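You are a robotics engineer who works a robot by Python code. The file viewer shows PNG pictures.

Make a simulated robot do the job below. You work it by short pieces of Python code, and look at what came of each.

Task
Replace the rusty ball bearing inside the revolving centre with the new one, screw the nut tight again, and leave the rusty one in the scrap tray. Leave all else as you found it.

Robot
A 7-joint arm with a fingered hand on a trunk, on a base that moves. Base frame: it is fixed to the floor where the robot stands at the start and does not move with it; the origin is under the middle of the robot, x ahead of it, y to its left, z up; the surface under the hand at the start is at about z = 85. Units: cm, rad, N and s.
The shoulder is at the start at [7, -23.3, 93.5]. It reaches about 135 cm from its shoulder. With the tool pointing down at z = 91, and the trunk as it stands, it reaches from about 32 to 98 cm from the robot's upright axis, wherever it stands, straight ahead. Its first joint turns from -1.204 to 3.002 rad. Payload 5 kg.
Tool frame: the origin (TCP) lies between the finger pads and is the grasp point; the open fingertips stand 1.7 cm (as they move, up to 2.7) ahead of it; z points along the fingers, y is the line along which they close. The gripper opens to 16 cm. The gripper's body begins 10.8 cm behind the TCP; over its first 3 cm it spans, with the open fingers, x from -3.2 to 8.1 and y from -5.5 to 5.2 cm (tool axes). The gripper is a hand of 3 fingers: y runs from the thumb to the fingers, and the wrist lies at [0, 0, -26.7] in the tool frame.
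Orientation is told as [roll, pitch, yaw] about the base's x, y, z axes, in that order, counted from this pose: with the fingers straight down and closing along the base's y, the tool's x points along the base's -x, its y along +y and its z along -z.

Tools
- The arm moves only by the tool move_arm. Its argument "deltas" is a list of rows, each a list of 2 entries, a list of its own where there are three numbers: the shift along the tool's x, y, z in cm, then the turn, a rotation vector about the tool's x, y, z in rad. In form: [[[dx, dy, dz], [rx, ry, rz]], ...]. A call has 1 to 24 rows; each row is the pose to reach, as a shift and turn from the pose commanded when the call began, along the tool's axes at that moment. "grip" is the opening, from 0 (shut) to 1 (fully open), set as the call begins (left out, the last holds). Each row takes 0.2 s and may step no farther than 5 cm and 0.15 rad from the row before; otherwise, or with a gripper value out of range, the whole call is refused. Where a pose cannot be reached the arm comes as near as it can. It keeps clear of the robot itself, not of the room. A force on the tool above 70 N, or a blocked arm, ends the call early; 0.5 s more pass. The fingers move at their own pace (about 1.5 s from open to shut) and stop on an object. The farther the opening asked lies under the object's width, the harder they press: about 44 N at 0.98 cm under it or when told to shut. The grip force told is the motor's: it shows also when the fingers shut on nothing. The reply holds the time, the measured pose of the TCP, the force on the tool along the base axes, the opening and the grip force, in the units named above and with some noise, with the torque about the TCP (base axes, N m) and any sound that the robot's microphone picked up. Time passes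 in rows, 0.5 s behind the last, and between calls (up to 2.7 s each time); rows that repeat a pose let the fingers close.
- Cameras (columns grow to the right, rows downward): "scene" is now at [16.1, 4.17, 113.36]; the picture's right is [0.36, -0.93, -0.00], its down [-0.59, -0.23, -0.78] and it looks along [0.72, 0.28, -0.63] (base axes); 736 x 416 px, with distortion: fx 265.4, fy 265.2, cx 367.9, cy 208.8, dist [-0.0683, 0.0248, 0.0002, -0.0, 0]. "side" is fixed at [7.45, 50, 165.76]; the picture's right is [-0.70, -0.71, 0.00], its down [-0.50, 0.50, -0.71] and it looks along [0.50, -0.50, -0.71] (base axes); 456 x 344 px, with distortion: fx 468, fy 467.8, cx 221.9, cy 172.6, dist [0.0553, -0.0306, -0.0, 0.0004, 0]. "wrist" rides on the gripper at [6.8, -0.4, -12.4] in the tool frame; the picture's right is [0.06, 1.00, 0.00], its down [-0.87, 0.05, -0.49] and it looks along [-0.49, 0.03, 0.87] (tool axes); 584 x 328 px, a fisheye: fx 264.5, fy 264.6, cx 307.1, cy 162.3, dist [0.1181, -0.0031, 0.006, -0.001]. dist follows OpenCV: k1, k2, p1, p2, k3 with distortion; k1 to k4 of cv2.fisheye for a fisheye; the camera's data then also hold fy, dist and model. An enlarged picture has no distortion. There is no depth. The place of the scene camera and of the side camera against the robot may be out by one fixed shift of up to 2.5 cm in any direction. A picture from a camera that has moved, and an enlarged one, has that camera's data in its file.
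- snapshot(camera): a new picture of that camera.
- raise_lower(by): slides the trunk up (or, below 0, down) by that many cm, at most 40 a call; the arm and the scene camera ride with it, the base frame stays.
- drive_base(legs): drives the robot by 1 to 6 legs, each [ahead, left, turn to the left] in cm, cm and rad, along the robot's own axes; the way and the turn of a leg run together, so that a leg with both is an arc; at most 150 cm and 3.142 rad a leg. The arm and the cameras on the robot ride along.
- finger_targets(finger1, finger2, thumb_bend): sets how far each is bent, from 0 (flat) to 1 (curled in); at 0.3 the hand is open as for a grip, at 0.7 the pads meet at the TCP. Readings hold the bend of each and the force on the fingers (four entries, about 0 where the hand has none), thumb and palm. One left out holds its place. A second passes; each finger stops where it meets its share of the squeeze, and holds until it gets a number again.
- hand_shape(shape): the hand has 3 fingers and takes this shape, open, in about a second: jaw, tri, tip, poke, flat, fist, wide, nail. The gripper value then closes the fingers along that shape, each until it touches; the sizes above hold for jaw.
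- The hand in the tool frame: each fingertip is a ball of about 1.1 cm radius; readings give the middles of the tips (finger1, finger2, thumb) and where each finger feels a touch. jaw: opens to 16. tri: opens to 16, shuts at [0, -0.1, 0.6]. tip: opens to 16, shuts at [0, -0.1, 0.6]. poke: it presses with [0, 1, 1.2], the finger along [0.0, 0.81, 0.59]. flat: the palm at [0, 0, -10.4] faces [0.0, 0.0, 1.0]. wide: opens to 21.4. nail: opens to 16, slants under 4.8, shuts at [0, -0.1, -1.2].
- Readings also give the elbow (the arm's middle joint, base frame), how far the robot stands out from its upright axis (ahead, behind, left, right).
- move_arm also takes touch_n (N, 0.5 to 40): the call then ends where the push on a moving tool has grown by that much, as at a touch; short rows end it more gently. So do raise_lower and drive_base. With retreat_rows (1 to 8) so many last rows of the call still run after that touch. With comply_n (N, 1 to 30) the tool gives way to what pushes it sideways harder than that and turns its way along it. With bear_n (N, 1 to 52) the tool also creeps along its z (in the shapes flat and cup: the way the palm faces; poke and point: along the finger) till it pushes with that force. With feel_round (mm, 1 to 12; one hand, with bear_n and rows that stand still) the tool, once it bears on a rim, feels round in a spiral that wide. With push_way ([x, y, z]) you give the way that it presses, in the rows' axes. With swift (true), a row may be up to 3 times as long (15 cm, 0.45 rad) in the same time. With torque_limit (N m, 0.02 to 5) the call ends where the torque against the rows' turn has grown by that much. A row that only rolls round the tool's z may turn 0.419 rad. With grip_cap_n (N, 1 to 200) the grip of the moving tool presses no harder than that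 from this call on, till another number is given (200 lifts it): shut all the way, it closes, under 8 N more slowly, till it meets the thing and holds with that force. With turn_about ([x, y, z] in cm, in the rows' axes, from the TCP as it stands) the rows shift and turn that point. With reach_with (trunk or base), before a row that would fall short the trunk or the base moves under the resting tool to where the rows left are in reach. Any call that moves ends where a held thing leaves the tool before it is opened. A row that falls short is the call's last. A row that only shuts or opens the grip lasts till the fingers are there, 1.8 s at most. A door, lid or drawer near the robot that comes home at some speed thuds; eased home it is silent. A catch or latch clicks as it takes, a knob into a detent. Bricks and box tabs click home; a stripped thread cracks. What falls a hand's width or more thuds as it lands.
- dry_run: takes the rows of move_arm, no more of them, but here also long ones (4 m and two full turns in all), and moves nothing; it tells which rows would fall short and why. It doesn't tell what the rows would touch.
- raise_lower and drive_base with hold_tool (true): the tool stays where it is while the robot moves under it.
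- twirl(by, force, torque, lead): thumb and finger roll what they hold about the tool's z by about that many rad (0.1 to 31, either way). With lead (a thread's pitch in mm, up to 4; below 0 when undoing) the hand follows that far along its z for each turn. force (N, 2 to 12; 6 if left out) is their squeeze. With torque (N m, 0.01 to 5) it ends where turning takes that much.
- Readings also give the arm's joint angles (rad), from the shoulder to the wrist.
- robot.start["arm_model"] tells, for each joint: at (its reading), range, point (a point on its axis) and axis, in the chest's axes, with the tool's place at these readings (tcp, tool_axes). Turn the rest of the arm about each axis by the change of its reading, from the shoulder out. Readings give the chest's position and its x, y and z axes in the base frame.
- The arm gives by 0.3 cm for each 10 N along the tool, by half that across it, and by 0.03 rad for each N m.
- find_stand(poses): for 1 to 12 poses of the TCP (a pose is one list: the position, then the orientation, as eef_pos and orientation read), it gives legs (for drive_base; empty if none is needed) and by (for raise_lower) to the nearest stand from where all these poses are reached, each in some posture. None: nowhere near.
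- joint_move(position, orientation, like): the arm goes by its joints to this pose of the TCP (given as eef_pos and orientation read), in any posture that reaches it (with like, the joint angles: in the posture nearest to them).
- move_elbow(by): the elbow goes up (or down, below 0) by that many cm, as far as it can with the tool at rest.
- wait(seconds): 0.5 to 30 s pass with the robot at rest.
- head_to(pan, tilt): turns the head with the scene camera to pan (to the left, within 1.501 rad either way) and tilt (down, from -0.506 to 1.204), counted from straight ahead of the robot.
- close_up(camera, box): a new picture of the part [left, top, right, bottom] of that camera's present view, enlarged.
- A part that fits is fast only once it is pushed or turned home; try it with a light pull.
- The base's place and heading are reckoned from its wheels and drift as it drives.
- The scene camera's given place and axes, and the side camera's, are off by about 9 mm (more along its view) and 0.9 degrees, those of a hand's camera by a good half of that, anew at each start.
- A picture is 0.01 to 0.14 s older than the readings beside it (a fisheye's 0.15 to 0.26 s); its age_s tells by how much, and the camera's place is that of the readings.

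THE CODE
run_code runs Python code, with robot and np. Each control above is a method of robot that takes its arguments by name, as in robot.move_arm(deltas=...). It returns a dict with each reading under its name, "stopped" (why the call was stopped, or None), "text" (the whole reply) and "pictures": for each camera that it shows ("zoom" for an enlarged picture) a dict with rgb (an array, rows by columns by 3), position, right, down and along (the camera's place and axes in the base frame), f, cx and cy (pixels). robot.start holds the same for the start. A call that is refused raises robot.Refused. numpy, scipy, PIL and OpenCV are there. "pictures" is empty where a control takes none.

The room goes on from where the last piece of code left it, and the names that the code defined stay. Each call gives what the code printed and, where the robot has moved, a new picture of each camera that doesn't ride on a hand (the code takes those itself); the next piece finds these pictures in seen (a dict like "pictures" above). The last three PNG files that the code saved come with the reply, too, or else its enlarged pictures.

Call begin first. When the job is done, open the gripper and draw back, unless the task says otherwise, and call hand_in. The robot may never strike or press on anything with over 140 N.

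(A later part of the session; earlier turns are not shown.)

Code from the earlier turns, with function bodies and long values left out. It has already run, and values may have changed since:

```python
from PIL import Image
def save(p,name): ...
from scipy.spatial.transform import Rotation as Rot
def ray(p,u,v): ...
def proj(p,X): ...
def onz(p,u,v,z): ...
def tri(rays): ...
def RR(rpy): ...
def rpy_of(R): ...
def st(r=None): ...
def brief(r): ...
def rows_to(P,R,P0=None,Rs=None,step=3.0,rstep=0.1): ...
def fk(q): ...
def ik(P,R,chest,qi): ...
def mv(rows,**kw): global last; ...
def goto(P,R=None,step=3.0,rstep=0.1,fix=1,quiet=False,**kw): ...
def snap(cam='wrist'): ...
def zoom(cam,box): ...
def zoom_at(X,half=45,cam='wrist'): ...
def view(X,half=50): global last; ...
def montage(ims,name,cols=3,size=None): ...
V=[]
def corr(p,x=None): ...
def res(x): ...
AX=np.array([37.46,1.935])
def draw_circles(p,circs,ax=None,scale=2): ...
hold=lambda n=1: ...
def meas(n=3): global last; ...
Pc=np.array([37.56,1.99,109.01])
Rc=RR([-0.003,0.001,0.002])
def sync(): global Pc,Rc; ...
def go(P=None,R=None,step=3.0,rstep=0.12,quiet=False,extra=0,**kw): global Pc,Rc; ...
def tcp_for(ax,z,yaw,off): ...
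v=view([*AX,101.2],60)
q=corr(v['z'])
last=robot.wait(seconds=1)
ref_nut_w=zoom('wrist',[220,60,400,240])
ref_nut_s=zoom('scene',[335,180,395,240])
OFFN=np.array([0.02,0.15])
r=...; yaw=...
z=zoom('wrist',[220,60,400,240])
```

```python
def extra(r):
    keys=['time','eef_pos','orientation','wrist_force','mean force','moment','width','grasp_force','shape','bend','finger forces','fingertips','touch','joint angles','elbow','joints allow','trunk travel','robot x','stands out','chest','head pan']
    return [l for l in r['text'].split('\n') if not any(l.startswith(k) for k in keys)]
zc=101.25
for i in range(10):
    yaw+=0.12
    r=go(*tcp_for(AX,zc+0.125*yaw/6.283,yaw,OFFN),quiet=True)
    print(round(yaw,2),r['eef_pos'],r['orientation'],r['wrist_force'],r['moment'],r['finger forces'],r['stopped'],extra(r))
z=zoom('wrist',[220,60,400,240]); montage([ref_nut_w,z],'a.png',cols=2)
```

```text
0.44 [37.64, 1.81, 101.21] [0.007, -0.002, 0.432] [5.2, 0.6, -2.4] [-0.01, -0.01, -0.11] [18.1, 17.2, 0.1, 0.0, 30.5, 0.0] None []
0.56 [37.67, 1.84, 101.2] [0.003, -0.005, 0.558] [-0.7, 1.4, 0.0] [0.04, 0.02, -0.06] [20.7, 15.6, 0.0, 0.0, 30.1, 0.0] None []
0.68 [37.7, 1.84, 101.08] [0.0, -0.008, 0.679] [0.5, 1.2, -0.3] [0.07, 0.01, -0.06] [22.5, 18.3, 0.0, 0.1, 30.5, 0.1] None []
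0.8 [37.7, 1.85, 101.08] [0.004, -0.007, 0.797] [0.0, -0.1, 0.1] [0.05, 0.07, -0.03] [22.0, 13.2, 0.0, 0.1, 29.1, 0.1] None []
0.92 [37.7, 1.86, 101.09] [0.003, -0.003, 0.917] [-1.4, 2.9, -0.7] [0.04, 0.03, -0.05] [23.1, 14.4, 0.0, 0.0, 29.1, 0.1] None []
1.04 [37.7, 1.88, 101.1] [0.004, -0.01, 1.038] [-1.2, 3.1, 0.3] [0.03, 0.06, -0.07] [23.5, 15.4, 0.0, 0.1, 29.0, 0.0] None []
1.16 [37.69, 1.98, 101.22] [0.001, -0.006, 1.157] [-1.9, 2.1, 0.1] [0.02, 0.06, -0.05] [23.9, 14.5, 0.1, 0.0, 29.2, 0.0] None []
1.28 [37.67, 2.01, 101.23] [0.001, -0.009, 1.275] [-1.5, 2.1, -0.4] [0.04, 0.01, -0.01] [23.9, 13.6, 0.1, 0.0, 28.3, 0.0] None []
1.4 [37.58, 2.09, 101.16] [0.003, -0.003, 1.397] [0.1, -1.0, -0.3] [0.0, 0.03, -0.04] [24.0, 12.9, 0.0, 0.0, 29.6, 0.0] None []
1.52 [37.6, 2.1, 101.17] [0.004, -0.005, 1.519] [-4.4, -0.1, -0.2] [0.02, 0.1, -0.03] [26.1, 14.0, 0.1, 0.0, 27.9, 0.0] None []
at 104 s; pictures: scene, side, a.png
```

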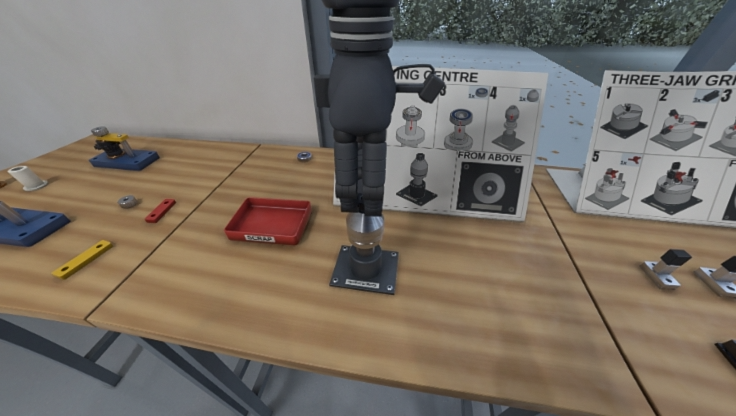

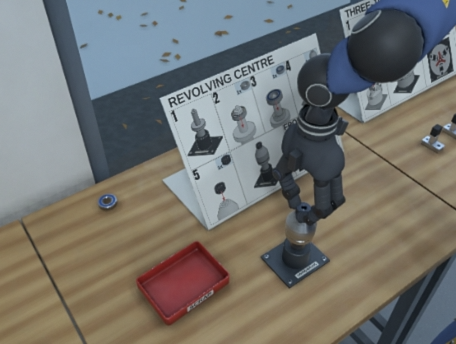

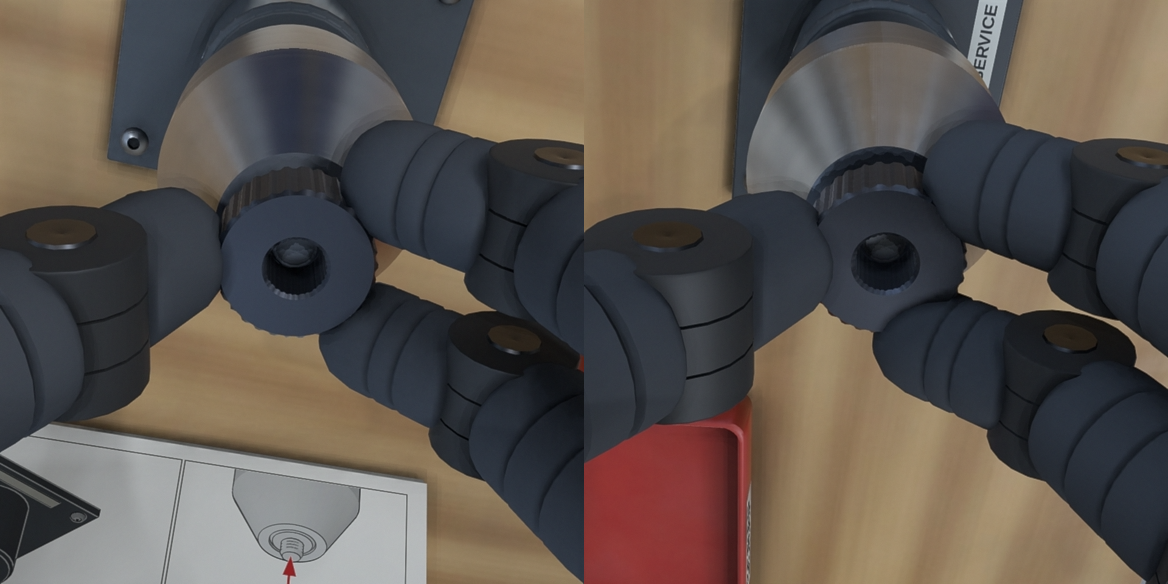

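```python
def path(poses,quiet=True,**kw):
    """poses: list of (P,R) absolute, <=24 per call"""
    global Pc,Rc
    for i in range(0,len(poses),24):
        ch=poses[i:i+24]
        rows=[[(Rc.T@(P-Pc)).tolist(),Rot.from_matrix(Rc.T@R).as_rotvec().tolist()] for P,R in ch]
        r=mv(rows,**kw)
        kw.pop('grip',None)
        if r['stopped'] or 'bear_n' in kw: sync(); break
        Pc,Rc=ch[-1][0].copy(),ch[-1][1].copy()
    if not quiet: brief(r)
    return r
def arc(y0,y1,z0,z1,off,ax=None,dy=0.14):
    ax=AX if ax is None else ax
    n=int(np.ceil(abs(y1-y0)/dy))
    return [tcp_for(ax,z0+(z1-z0)*k/n,y0+(y1-y0)*k/n,off) for k in range(1,n+1)]
def mf(t=0.8):
    global last
    last=robot.wait(seconds=t); return np.array(last['mean force'])
turned=1.52
PITCH=0.125
def zt(t): return 101.2+PITCH*t/6.283
def stroke_undo(y0=-0.7,y1=3.9):
    global turned,yaw
    mv(hold(2),grip=0.25)
    path(arc(yaw,y0,Pc[2],zt(turned),OFFN)); yaw=y0
    r=mv(hold(4),grip=0.0,grip_cap_n=12); print(' grip',r['finger forces'],r['fingertips'],r.get('touch'),mf())
    r=path(arc(y0,y1,zt(turned),zt(turned+y1-y0),OFFN)); yaw=y1; turned+=y1-y0
    f0=mf(); print(' turned',round(turned,2),r['stopped'],extra(r),f0,last['moment'],last['fingertips'])
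    go(Pc+[0,0,0.2],quiet=True); f1=mf(); print(' pull',f1,last['fingertips'])
    go(Pc-[0,0,0.2],quiet=True)
    return f1[2]-f0[2]
print(stroke_undo())
z=zoom('wrist',[220,60,400,240]); montage([ref_nut_w,z],'a.png',cols=2)
montage([ref_nut_s,zoom('scene',[335,180,395,240])],'b.png',cols=2)
```

```text
grip [4.2, 2.6, 0.0, 0.0, 6.3, 0.0] [[1.5, 1.68, 0.6], [-1.48, 1.49, 0.59], [-0.02, -2.41, 0.36]] [[0.98, 1.04, 0.55], [-0.78, 1.0, 0.59], [0.2, -1.43, 0.38]] [ 0.89  0.6  -0.01]
 turned 6.12 None [] [-5.28 -6.59  1.57] [-0.06, -0.02, -0.04] [[1.51, 1.54, 0.68], [-1.49, 1.44, 0.57], [0.04, -2.22, 0.36]]
 pull [-4.54 -6.02 -1.15] [[1.51, 1.54, 0.68], [-1.49, 1.44, 0.57], [0.04, -2.22, 0.36]]
-2.7199999999999998
at 123 s; pictures: scene, side, a.png, b.png
```

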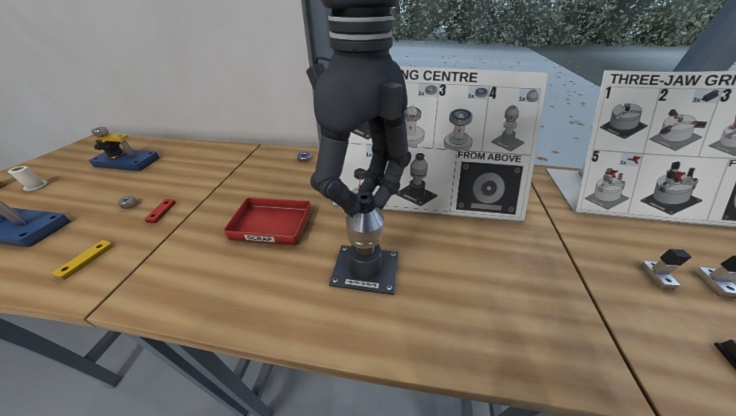

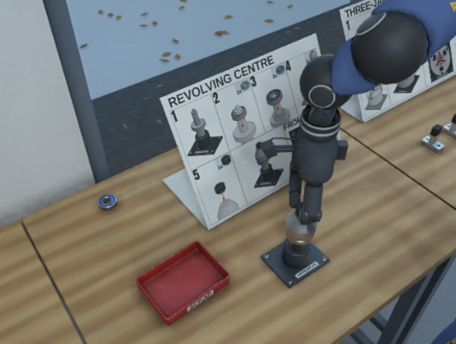

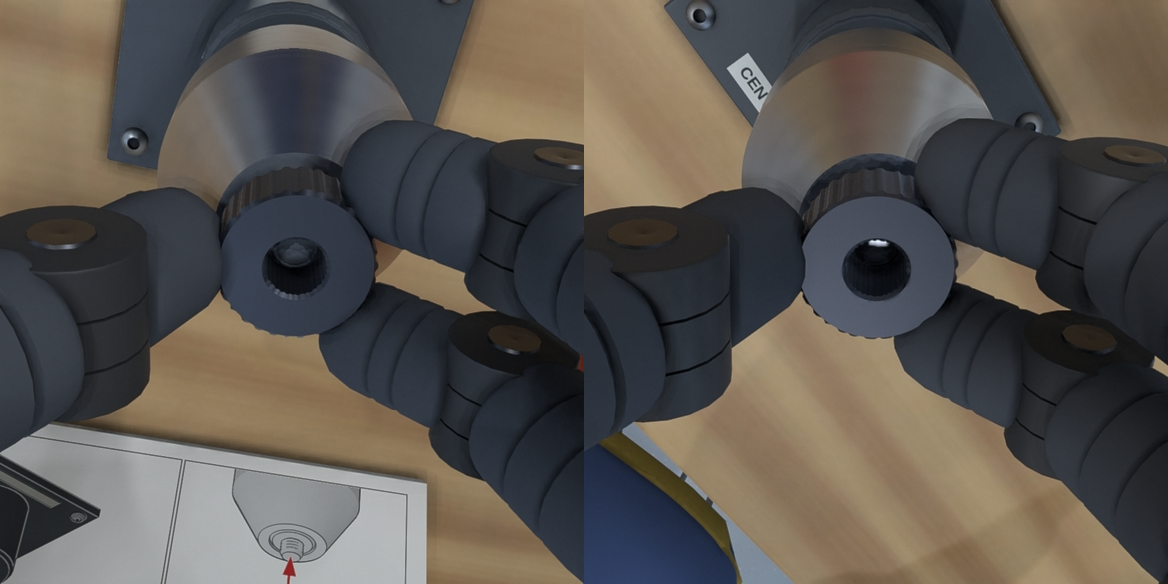

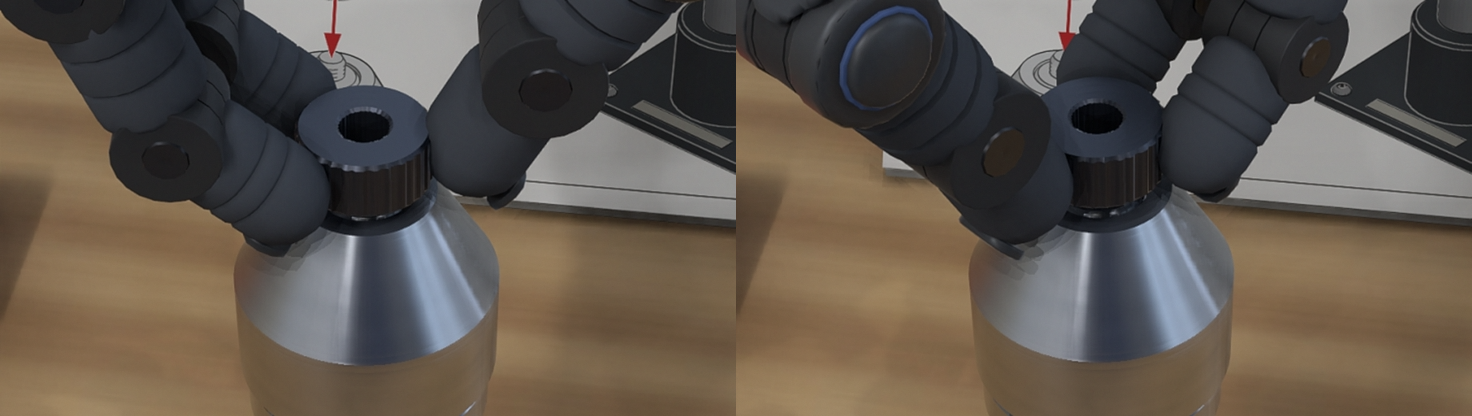

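```python
print(st()[0]-Pc)
Pc=Pc+[0.06,0.09,0]
PITCH=0.15
def stroke_undo(y0=-0.7,y1=3.9,n=4):
    global turned,yaw
    mv(hold(2),grip=0.25)
    ys=np.linspace(yaw,y0,5); E=[]
    for a,b in zip(ys[:-1],ys[1:]):
        path(arc(a,b,Pc[2],zt(turned),OFFN)); E.append(st()[0]-Pc)
    yaw=y0; print(' free err',np.mean(E,0))
    r=mv(hold(4),grip=0.0,grip_cap_n=12); print(' grip',r['finger forces'],r['fingertips'],r.get('touch'),mf())
    ys=np.linspace(y0,y1,n+1)
    for a,b in zip(ys[:-1],ys[1:]):
        r=path(arc(a,b,zt(turned),zt(turned+b-a),OFFN)); yaw=b; turned+=b-a
        f0=mf(0.5); print(' turned',round(turned,2),r['stopped'],extra(r),f0,last['moment'],st()[0]-Pc)
    go(Pc+[0,0,0.2],quiet=True); f1=mf(); print(' pull',f1,last['fingertips'])
    go(Pc-[0,0,0.2],quiet=True)
    return f1[2]-f0[2]
print(stroke_undo())
z=zoom('wrist',[220,60,400,240]); montage([ref_nut_w,z],'a.png',cols=2)
montage([ref_nut_s,zoom('scene',[335,180,395,240])],'b.png',cols=2)
```

```text
[ 0.088 -0.08   0.088]
 free err [ 0.042 -0.117  0.016]
 grip [4.6, 3.2, 0.0, 0.1, 7.7, 0.0] [[1.48, 1.96, 0.64], [-1.51, 1.64, 0.59], [-0.05, -2.07, 0.5]] [[1.01, 1.23, 0.54], [-0.85, 1.23, 0.6], [0.0, -1.03, 0.58]] [-0.21 -1.1   0.01]
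 turned 7.27 None [] [1.63 1.9  0.15] [0.05, -0.01, -0.04] [ 0.157 -0.209  0.016]
 turned 8.42 None [] [-0.49  5.18  0.64] [0.03, 0.02, -0.03] [ 0.041  0.041 -0.091]
 turned 9.57 None [] [-4.51  3.28 -0.05] [-0.06, 0.04, -0.03] [ 0.001  0.109 -0.088]
 turned 10.72 None [] [-4.21  0.42 -0.09] [0.01, -0.01, -0.04] [-0.092 -0.19  -0.036]
 pull [-4.01  1.44 -3.42] [[1.57, 1.8, 0.56], [-1.51, 1.64, 0.59], [0.02, -2.07, 0.54]]
-3.33
at 149 s; pictures: scene, side, a.png, b.png
```

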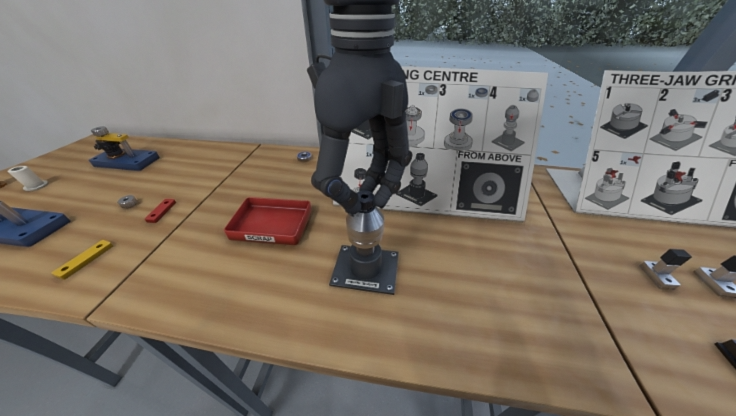

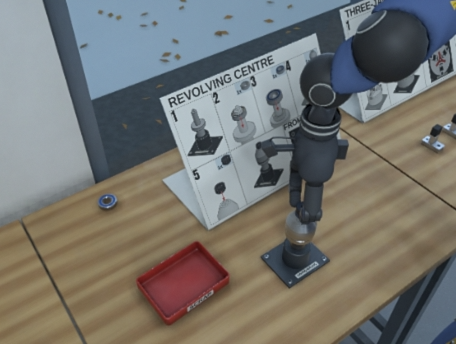

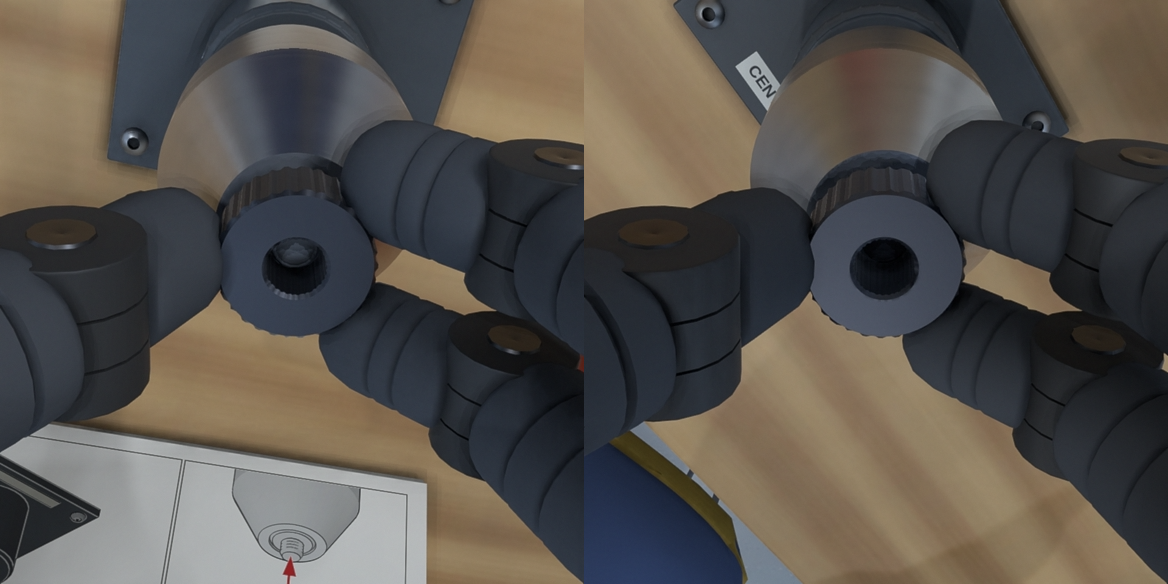

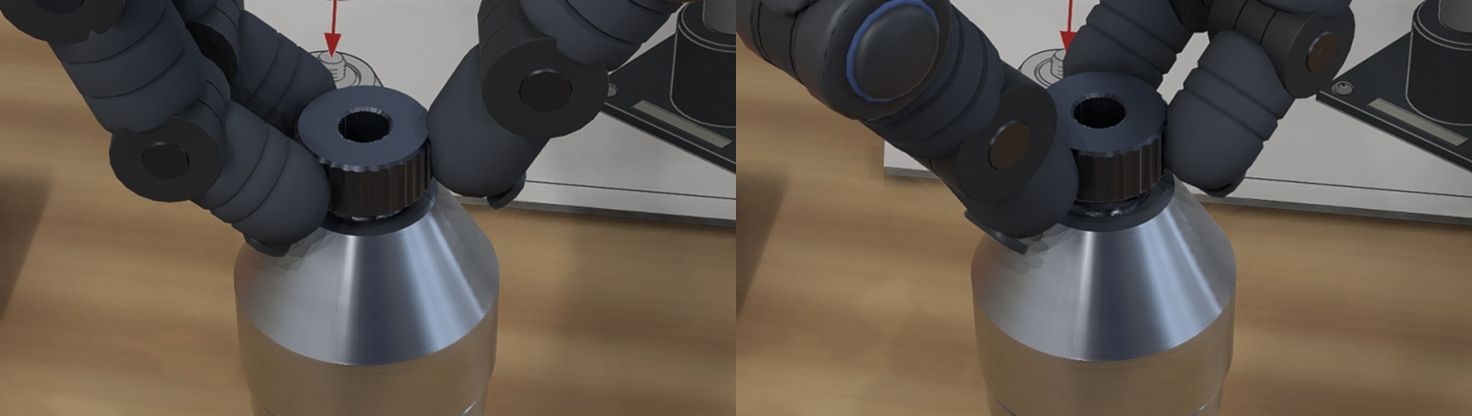

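```python
Pc=Pc+[0.0,-0.06,0]
for i in range(4):
    d=stroke_undo(); print('dF',d)
    if d>-1.5: break
z=zoom('wrist',[220,60,400,240]); montage([ref_nut_w,z],'a.png',cols=2)
montage([ref_nut_s,zoom('scene',[335,180,395,240])],'b.png',cols=2)
```

```text
free err [ 0.085 -0.024 -0.126]
 grip [3.8, 3.8, 0.0, 0.0, 6.6, 0.1] [[1.45, 1.79, 0.57], [-1.48, 1.7, 0.54], [0.0, -2.19, 0.4]] [[0.97, 1.25, 0.56], [-1.02, 1.05, 0.64], [-0.15, -1.15, 0.42]] [ 0.31  1.05 -0.28]
 turned 11.87 None [] [-1.32  0.56 -0.08] [0.02, -0.01, 0.0] [ 0.037 -0.119 -0.093]
 turned 13.02 None [] [-1.48 -3.34  0.13] [-0.04, 0.05, 0.01] [-0.069 -0.189 -0.071]
 turned 14.17 None [] [-4.14  0.12  0.06] [-0.04, 0.03, -0.04] [-0.029  0.039 -0.198]
 turned 15.32 None [] [-0.89 -0.52 -0.36] [-0.02, -0.01, -0.05] [ 0.048 -0.11  -0.136]
 pull [-0.74  0.37 -4.82] [[1.45, 1.76, 0.64], [-1.54, 1.71, 0.56], [0.06, -2.22, 0.45]]
dF -4.46
 free err [0.162 0.011 0.009]
 grip [4.2, 4.8, 0.1, 0.0, 8.3, 0.1] [[1.49, 1.79, 0.57], [-1.56, 1.5, 0.56], [-0.07, -2.28, 0.34]] [[0.9, 1.16, 0.57], [-0.89, 0.81, 0.61], [0.08, -1.37, 0.42]] [ 0.94  0.05 -0.28]
 turned 16.47 None [] [4.23 4.71 0.01] [0.08, 0.0, -0.01] [ 0.147 -0.039 -0.013]
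 turned 17.62 None [] [-4.93  4.38 -0.13] [0.01, 0.07, -0.05] [-0.149  0.021 -0.081]
 turned 18.77 None [] [-5.72  0.25  0.9 ] [-0.01, 0.05, -0.02] [-0.179 -0.051  0.062]
 turned 19.92 None [] [-3.27 -4.58 -0.27] [-0.05, -0.01, -0.05] [-0.062 -0.11  -0.136]
 pull [-3.16 -5.75 -4.06] [[1.49, 1.79, 0.48], [-1.56, 1.5, 0.56], [-0.07, -2.16, 0.39]]
dF -3.7899999999999996
 free err [ 0.042 -0.014  0.062]
 grip [5.2, 4.0, 0.0, 0.0, 9.7, 0.0] [[1.57, 1.74, 0.53], [-1.52, 1.71, 0.56], [-0.02, -2.18, 0.47]] [[1.08, 1.02, 0.58], [-0.81, 1.08, 0.55], [0.01, -1.31, 0.46]] [-0.07 -0.62 -0.05]
 turned 21.07 None [] [-4.03  1.02  0.14] [0.01, 0.01, -0.02] [ 0.177 -0.079 -0.193]
 turned 22.22 None [] [-0.99 -0.08 -1.4 ] [0.0, 0.06, 0.02] [ 0.091 -0.189 -0.07 ]
 turned 23.37 None [] [-4.52  0.1  -1.15] [-0.04, 0.06, -0.05] [-0.019  0.029  0.042]
 turned 24.52 None [] [-1.33 -1.41  0.28] [-0.05, -0.02, -0.02] [ 0.038 -0.1   -0.045]
 pull [-3.57 -2.17 -5.18] [[1.58, 1.74, 0.53], [-1.5, 1.73, 0.61], [0.03, -2.18, 0.48]]
dF -5.46
 free err [ 0.037 -0.047  0.057]
 grip [5.1, 3.9, 0.0, 0.0, 7.1, 0.0] [[1.48, 1.83, 0.59], [-1.48, 1.73, 0.58], [0.02, -2.26, 0.42]] [[0.97, 1.1, 0.67], [-0.96, 0.97, 0.51], [0.03, -1.32, 0.54]] [ 1.4   1.74 -0.19]
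 turned 25.67 None [] [ 0.13 -0.09  0.43] [-0.01, 0.0, 0.02] [-0.023 -0.009 -0.013]
 turned 26.82 None [] [-1.24 -0.72  0.11] [-0.03, 0.02, -0.02] [-0.029  0.071 -0.09 ]
 turned 27.97 None [] [-2.36 -2.86 -0.6 ] [-0.05, 0.04, 0.0] [-0.039 -0.021 -0.008]
 turned 29.12 None [] [-0.91 -2.44  0.19] [-0.05, -0.04, -0.02] [ 0.028  0.04  -0.105]
 pull [-0.23  0.2  -0.26] [[1.57, 1.74, 0.57], [-1.49, 1.76, 0.61], [-0.03, -2.17, 0.53]]
dF -0.45
at 252 s; pictures: scene, side, a.png, b.png
```

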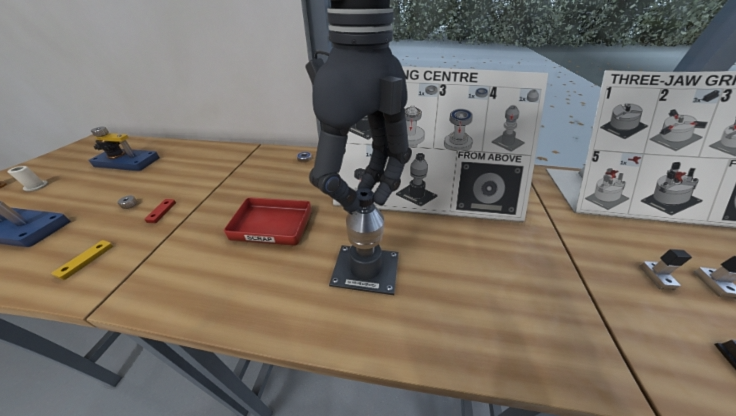

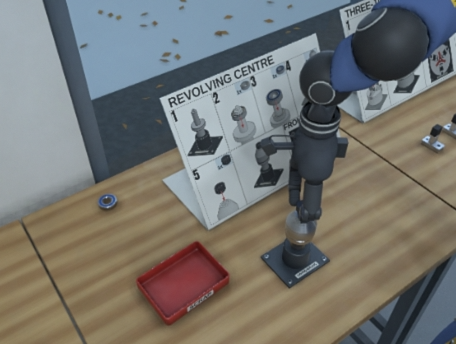

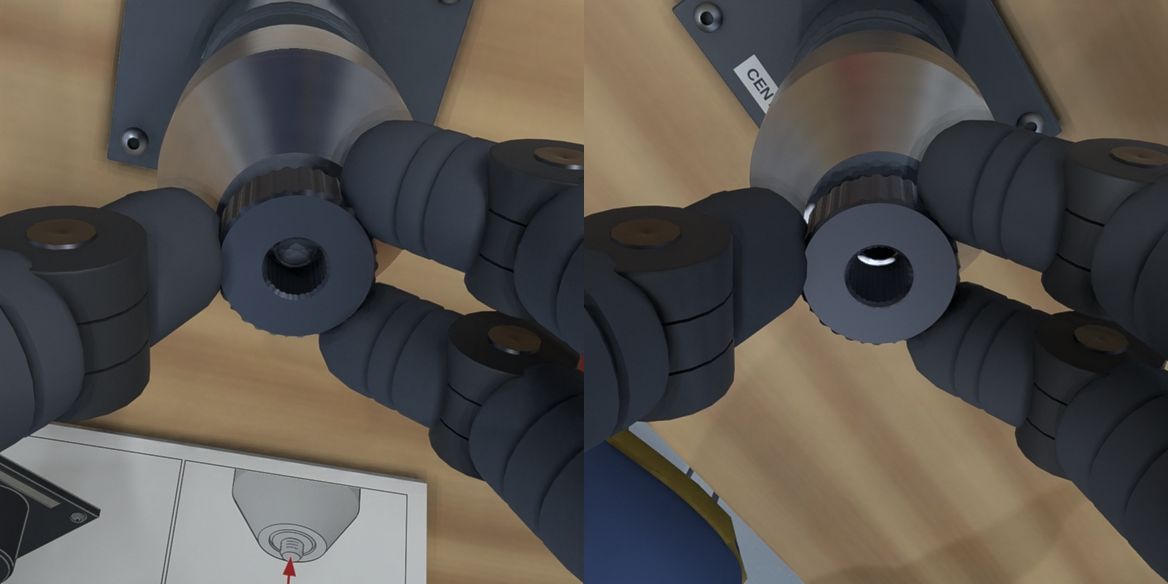

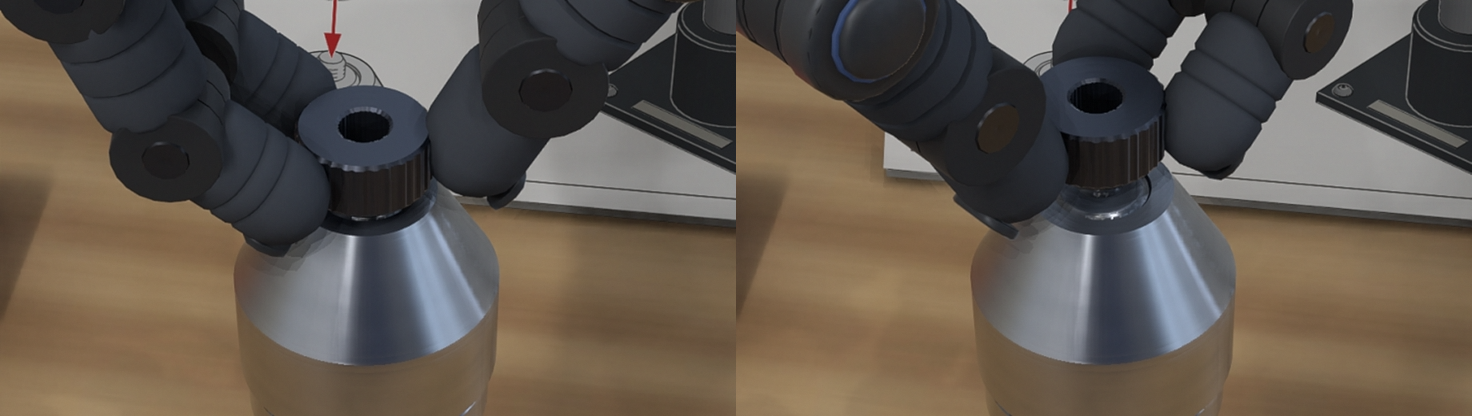

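```python
print(Pc)
go(Pc+[0,0,1.0],step=0.4); print(mf())
go(Pc+[0,0,4.0],step=1)
path(arc(yaw,0,Pc[2],Pc[2],OFFN)); yaw=0
print(mf(),last['fingertips'],last.get('touch'))
z=zoom('wrist',[220,40,400,220]); save(z,'a.png')
montage([ref_nut_s,zoom('scene',[335,180,395,240])],'b.png',cols=2)
q=corr(V[6]['p']); save(q,'c.png')
for P in [[35,16,86.8],[36,28,90],[40,-12,86.8]]:
    print(P,robot.dry_run(deltas=rows_to([P[0],P[1],106],RR([0,0,0]),Pc,Rc,step=10)+rows_to(P,RR([0,0,0]),Pc,Rc,step=100))['text'])
```

```text
[ 37.342   2.03  101.895]
t 252.9 pos [37.27, 2.03, 102.9] ori [-0.004, 0.006, -2.386] F [0.5, -0.4, 0.0] M [0.0, 0.02, 0.0] w 1.73 gf 12.2 stop None
   cmd [ 37.342   2.03  102.895] [ 0.     0.    -2.383] err [-0.072 -0.     0.005]
[-0.04 -0.01 -0.7 ]
t 254.8 pos [37.41, 1.97, 106.81] ori [-0.004, 0.006, -2.384] F [-0.1, -0.3, -0.2] M [0.0, -0.01, 0.01] w 1.74 gf 12.2 stop None
   cmd [ 37.342   2.03  106.895] [ 0.     0.    -2.383] err [ 0.068 -0.06  -0.085]
[-0.04  0.21 -0.39] [[1.49, 1.61, 0.56], [-1.51, 1.74, 0.52], [0.03, -2.06, 0.4]] [[0.83, 1.22, 0.62], [-1.14, 1.13, 0.56], [0.0, -1.14, 0.43]]
[35, 16, 86.8] every row is in reach
fingertips at the last pose, as now bent (base frame): [[33.6, 17.7, 86.3], [36.6, 17.9, 86.3], [35.1, 14.0, 86.5]]
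[36, 28, 90] every row is in reach
fingertips at the last pose, as now bent (base frame): [[34.6, 29.7, 89.5], [37.6, 29.9, 89.5], [36.1, 26.0, 89.7]]
[40, -12, 86.8] every row is in reach
fingertips at the last pose, as now bent (base frame): [[38.6, -10.3, 86.2], [41.6, -10.1, 86.2], [40.1, -14.0, 86.3]]
at 262 s; pictures: scene, side, a.png, b.png, c.png
```

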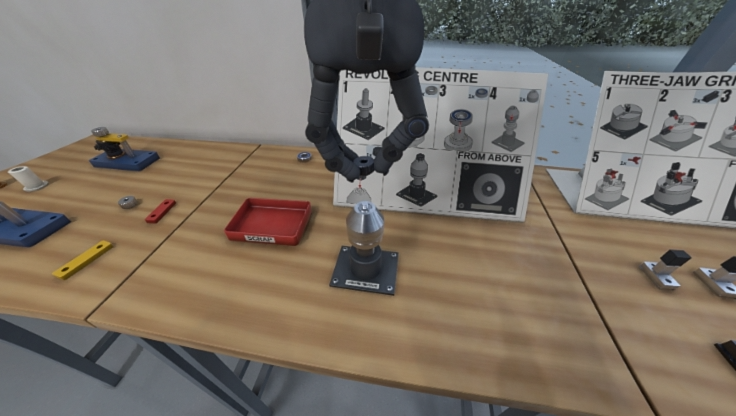

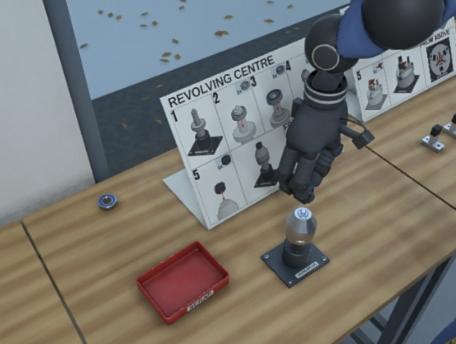

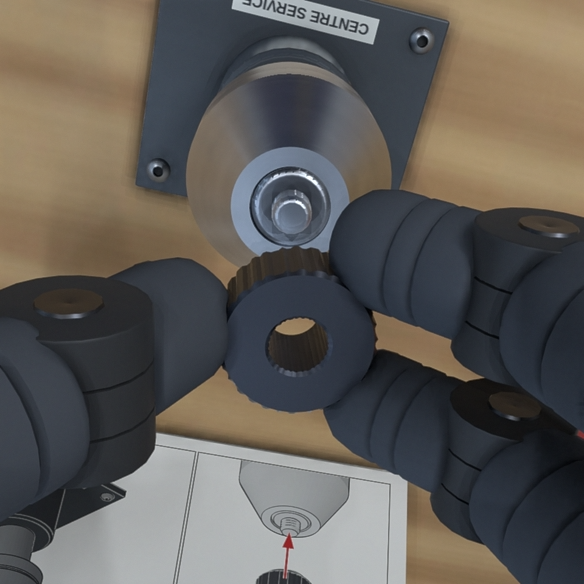

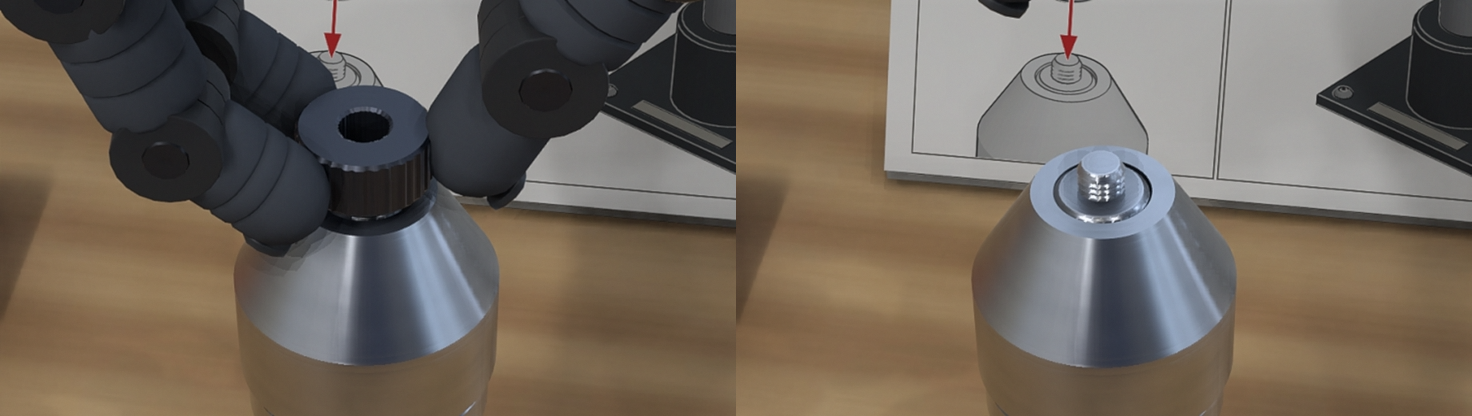

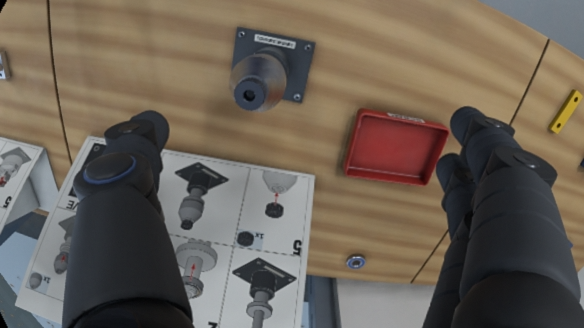

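```python
ref_cone_s=zoom('scene',[335,180,395,240]); ref_cone_s2=zoom('scene',[325,195,405,265])
for uv in [(359,108),(449,125),(427,185),(344,174)]: print('tray',onz(q,*uv,87.5))
for uv in [(314,175),(88,137),(307,276)]: print('card',onz(q,*uv,85.2))
print('bearing',onz(q,356,262,86.2)); print('edge',onz(q,480,4,85),onz(q,584,60,85), 'back', onz(q,400,281,85))
go([35,17,106.9]); go([35,17,89.5],step=2.5)
go([35,17,86.0],step=0.3,touch_n=2.5); print(mf(),last['finger forces'],last['fingertips'])
save(zoom('wrist',[220,40,400,220]),'a.png')
s=snap('scene');u,v=proj(s,[35,17,87])[0]; save(zoom('scene',[u-35,v-30,u+35,v+30]),'b.png')
```

```text
tray [42.262 14.821 87.5  ]
tray [43.601 29.506 87.5  ]
tray [54.82  29.063 87.5  ]
tray [53.384 14.115 87.5  ]
card [55.321  9.48  85.2  ]
card [ 50.054 -32.288  85.2  ]
card [83.309 10.107 85.2  ]
bearing [76.56  20.328 86.2  ]
edge [25.366 31.209 85.   ] [28.958 56.132 85.   ] back [85.596 33.496 85.   ]
t 263.7 pos [35.06, 17.04, 107.07] ori [0.005, 0.0, 0.0] F [0.5, -0.1, -0.4] M [0.02, 0.01, -0.03] w 1.82 gf 12.2 stop None
   cmd [ 35.   17.  106.9] [0. 0. 0.] err [0.06 0.04 0.17]
t 265.5 pos [35.09, 17.09, 89.55] ori [0.007, 0.0, 0.0] F [0.2, 0.0, 0.1] M [0.02, 0.02, 0.03] w 1.8 gf 8.2 stop None
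   cmd [35.  17.  89.5] [0. 0. 0.] err [0.09 0.09 0.05]
t 268.2 pos [35.18, 17.17, 86.86] ori [0.008, -0.003, 0.001] F [0.7, 0.0, 1.5] M [0.03, -0.01, 0.02] w 1.74 gf 9.9 stop stopped in row 11: the force on the tool changed by as much as was asked; the commanded pose now lies on the row's line, as far along as the tool got
   cmd [35.18 17.17 86.86] [ 0.008 -0.003  0.001] err [0. 0. 0.]
[0.18 0.37 0.12] [4.6, 6.0, 0.1, 0.0, 7.2, 0.1] [[1.49, 1.61, 0.56], [-1.49, 1.81, 0.66], [0.04, -2.15, 0.37]]
at 269 s; pictures: scene, side, a.png, b.png
```

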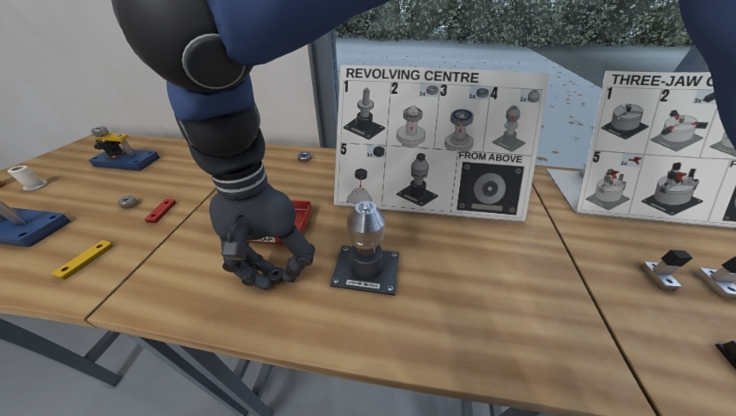

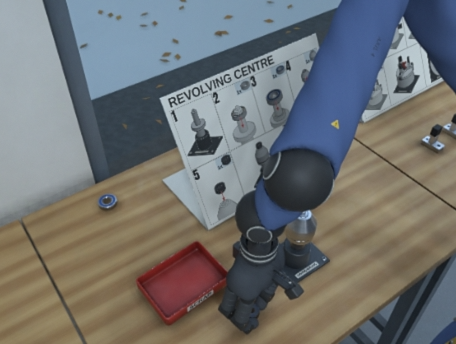

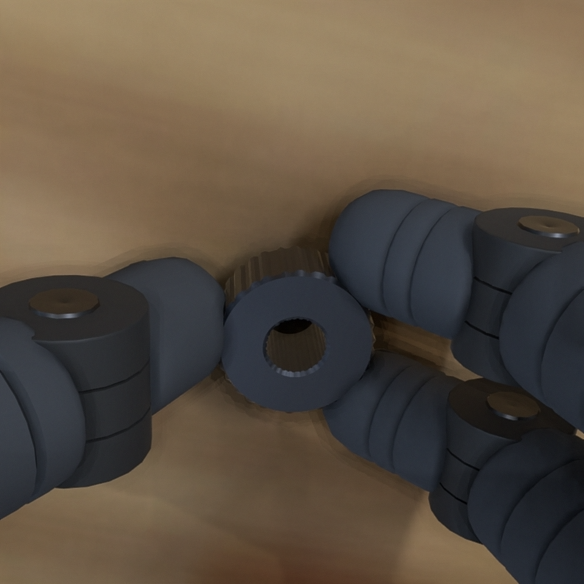

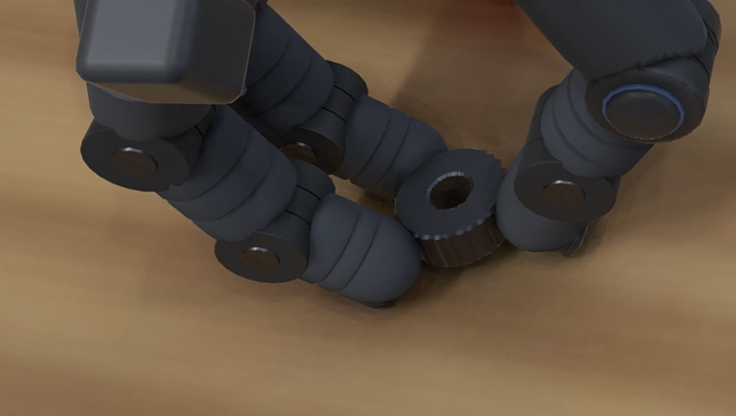

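```python
Pc=np.array([35,17,86.86]); Rc=RR([0,0,0])
def go(P=None,R=None,step=3.0,rstep=0.12,quiet=False,extra=0,**kw):
    global Pc,Rc
    P=Pc.copy() if P is None else np.array(P,float); R=Rc.copy() if R is None else R
    while True:
        rows=rows_to(P,R,Pc,Rc,step=step,rstep=rstep)
        done=len(rows)<=24
        rows=rows[:24]
        if done: rows=(rows+[rows[-1]]*extra)[:24]
        r=mv(rows,**kw)
        if r['stopped'] and "row's line" in r['stopped'] and np.linalg.norm(P-Pc)>1e-6 and np.linalg.norm(rows[-1][1])<1e-4:
            d=(P-Pc)/np.linalg.norm(P-Pc); Pc=Pc+d*((st()[0]-Pc)@d); break
        if r['stopped'] or 'comply_n' in kw:
            print('SYNC'); sync(); break
        Pc=Pc+Rc@np.array(rows[-1][0]); Rc=Rc@Rot.from_rotvec(rows[-1][1]).as_matrix()
        if done: break
    p,Rm=st()
    if not quiet: brief(r); print('   cmd',Pc,rpy_of(Rc),'err',p-Pc)
    return r
r=mv(hold(4),grip=0.0,grip_cap_n=1.5); print(r['finger forces'],r['width'])
r=mv(hold(2),grip=0.14); print(r['finger forces'],r['width'],extra(r))
r=mv(hold(2),grip=0.22); print(r['finger forces'],r['width'],extra(r))
a=zoom('wrist',[220,40,400,220])
go(Pc+[0,0,4],step=1)
montage([a,zoom('wrist',[220,40,400,220])],'a.png',cols=2)
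s=snap('scene');u,v=proj(s,[35,17,87])[0]; save(zoom('scene',[u-35,v-30,u+35,v+30]),'b.png')
```

```text
[1.9, 3.3, 0.1, 0.0, 2.5, 0.0] 1.91
[0.1, 0.6, 0.0, 0.0, 0.8, 0.0] 2.08 []
[0.0, 0.1, 0.1, 0.0, 0.3, 0.0] 3.79 []
t 273.0 pos [35.04, 16.99, 90.85] ori [0.008, -0.002, 0.001] F [-0.2, -0.4, 0.2] M [0.04, -0.01, 0.01] w 3.57 gf 0.1 stop None
   cmd [35.   17.   90.86] [0. 0. 0.] err [ 0.04 -0.01 -0.01]
at 273 s; pictures: scene, side, a.png, b.png
```

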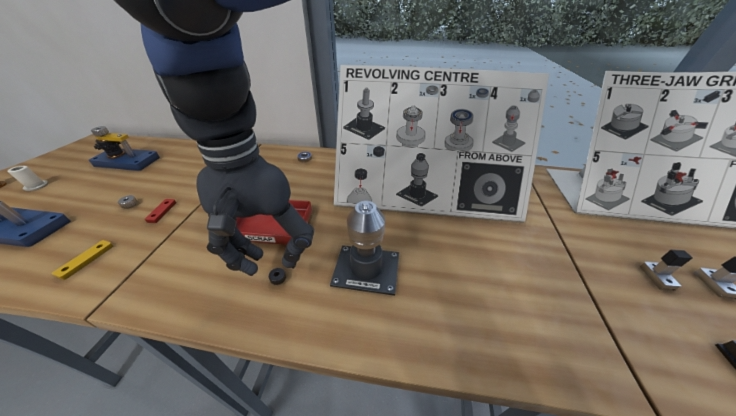

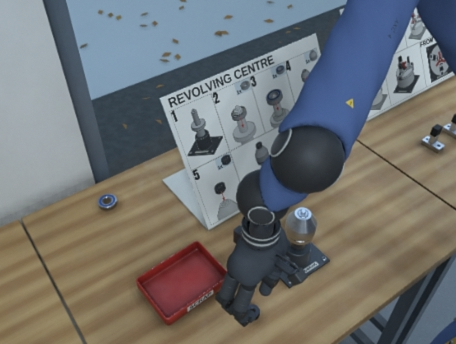

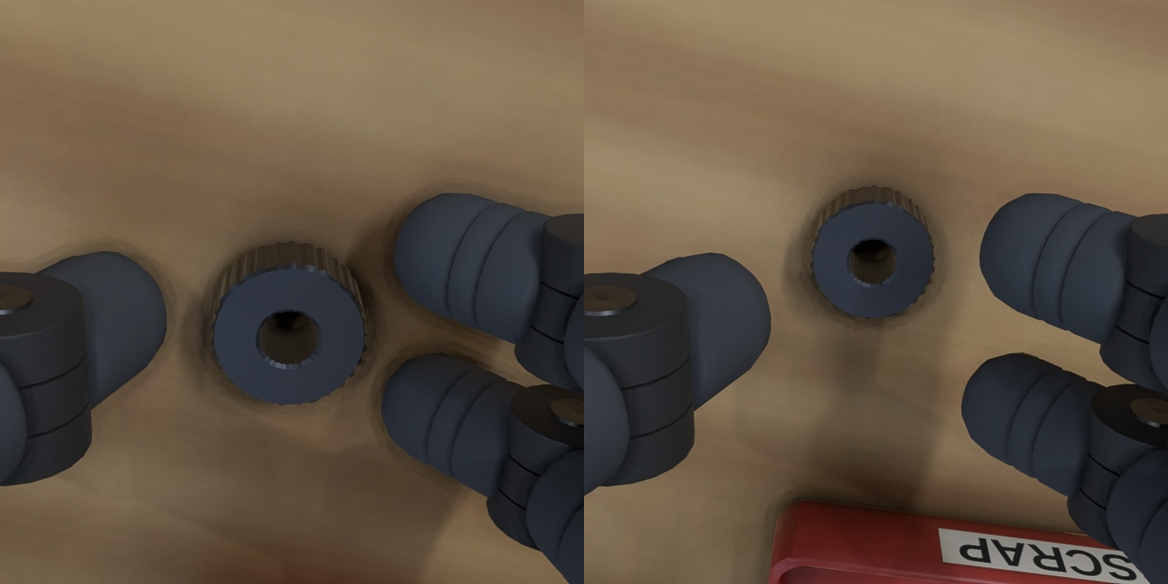

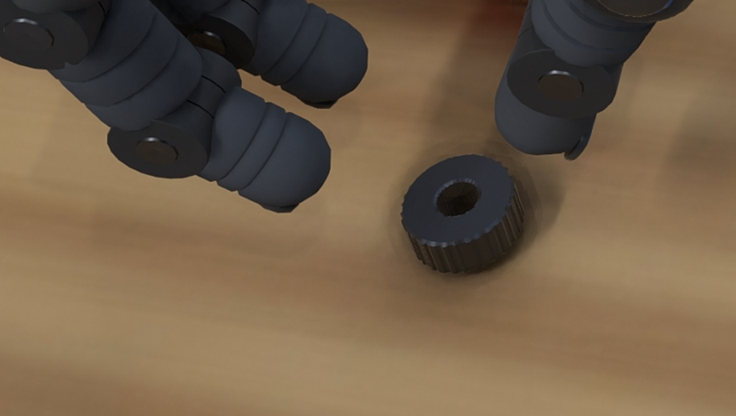

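```python
go([35,17,105]); mv(hold(2),grip=0.52)
OFFC=np.array([0.0,0.1])
go(*tcp_for(AX,105,0,OFFC))
v=view([*AX,100],50);q=corr(v['z']); Vstud=v
Image.fromarray(draw_circles(q,[(1.5,99.85),(0.4,100.7),(2.8,97.3)])).save('a.png')
go(*tcp_for(AX,97.0,0,OFFC),step=0.8,touch_n=6)
r=mv(hold(4),grip=0.0,grip_cap_n=18); print(mf(),last['finger forces'],last['fingertips'],last.get('touch'),last['width'])
ref_cone_w=zoom('wrist',[200,50,420,270]); save(ref_cone_w,'b.png')
save(zoom('scene',[325,195,405,265]),'c.png')
```

```text
t 274.4 pos [35.12, 16.76, 105.11] ori [0.009, -0.002, 0.001] F [-0.8, -0.7, 0.6] M [0.03, -0.04, 0.03] w 3.57 gf 0.1 stop None
   cmd [ 35.  17. 105.] [0. 0. 0.] err [ 0.12 -0.24  0.11]
t 277.3 pos [37.54, 1.98, 105.04] ori [0.011, -0.001, 0.001] F [-0.5, 1.1, -0.5] M [0.02, 0.01, 0.01] w 8.23 gf 0.1 stop None
   cmd [ 37.46    1.835 105.   ] [0. 0. 0.] err [0.08  0.145 0.04 ]
t 281.4 pos [37.64, 1.86, 96.79] ori [0.004, -0.001, 0.001] F [-0.6, 0.1, 0.7] M [0.01, -0.03, 0.0] w 8.23 gf 0.0 stop None
   cmd [37.46   1.835 97.   ] [0. 0. 0.] err [ 0.18   0.025 -0.21 ]
[ 0.03 -0.21  0.25] [8.9, 7.5, 0.0, 0.0, 16.8, 0.0] [[1.5, 3.36, 0.56], [-1.5, 3.12, 0.63], [0.01, -3.71, 0.49]] [[1.33, 2.67, 0.59], [-1.22, 2.4, 0.48], [0.04, -2.81, 0.46]] 4.68
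at 284 s; pictures: scene, side, a.png, b.png, c.png
```

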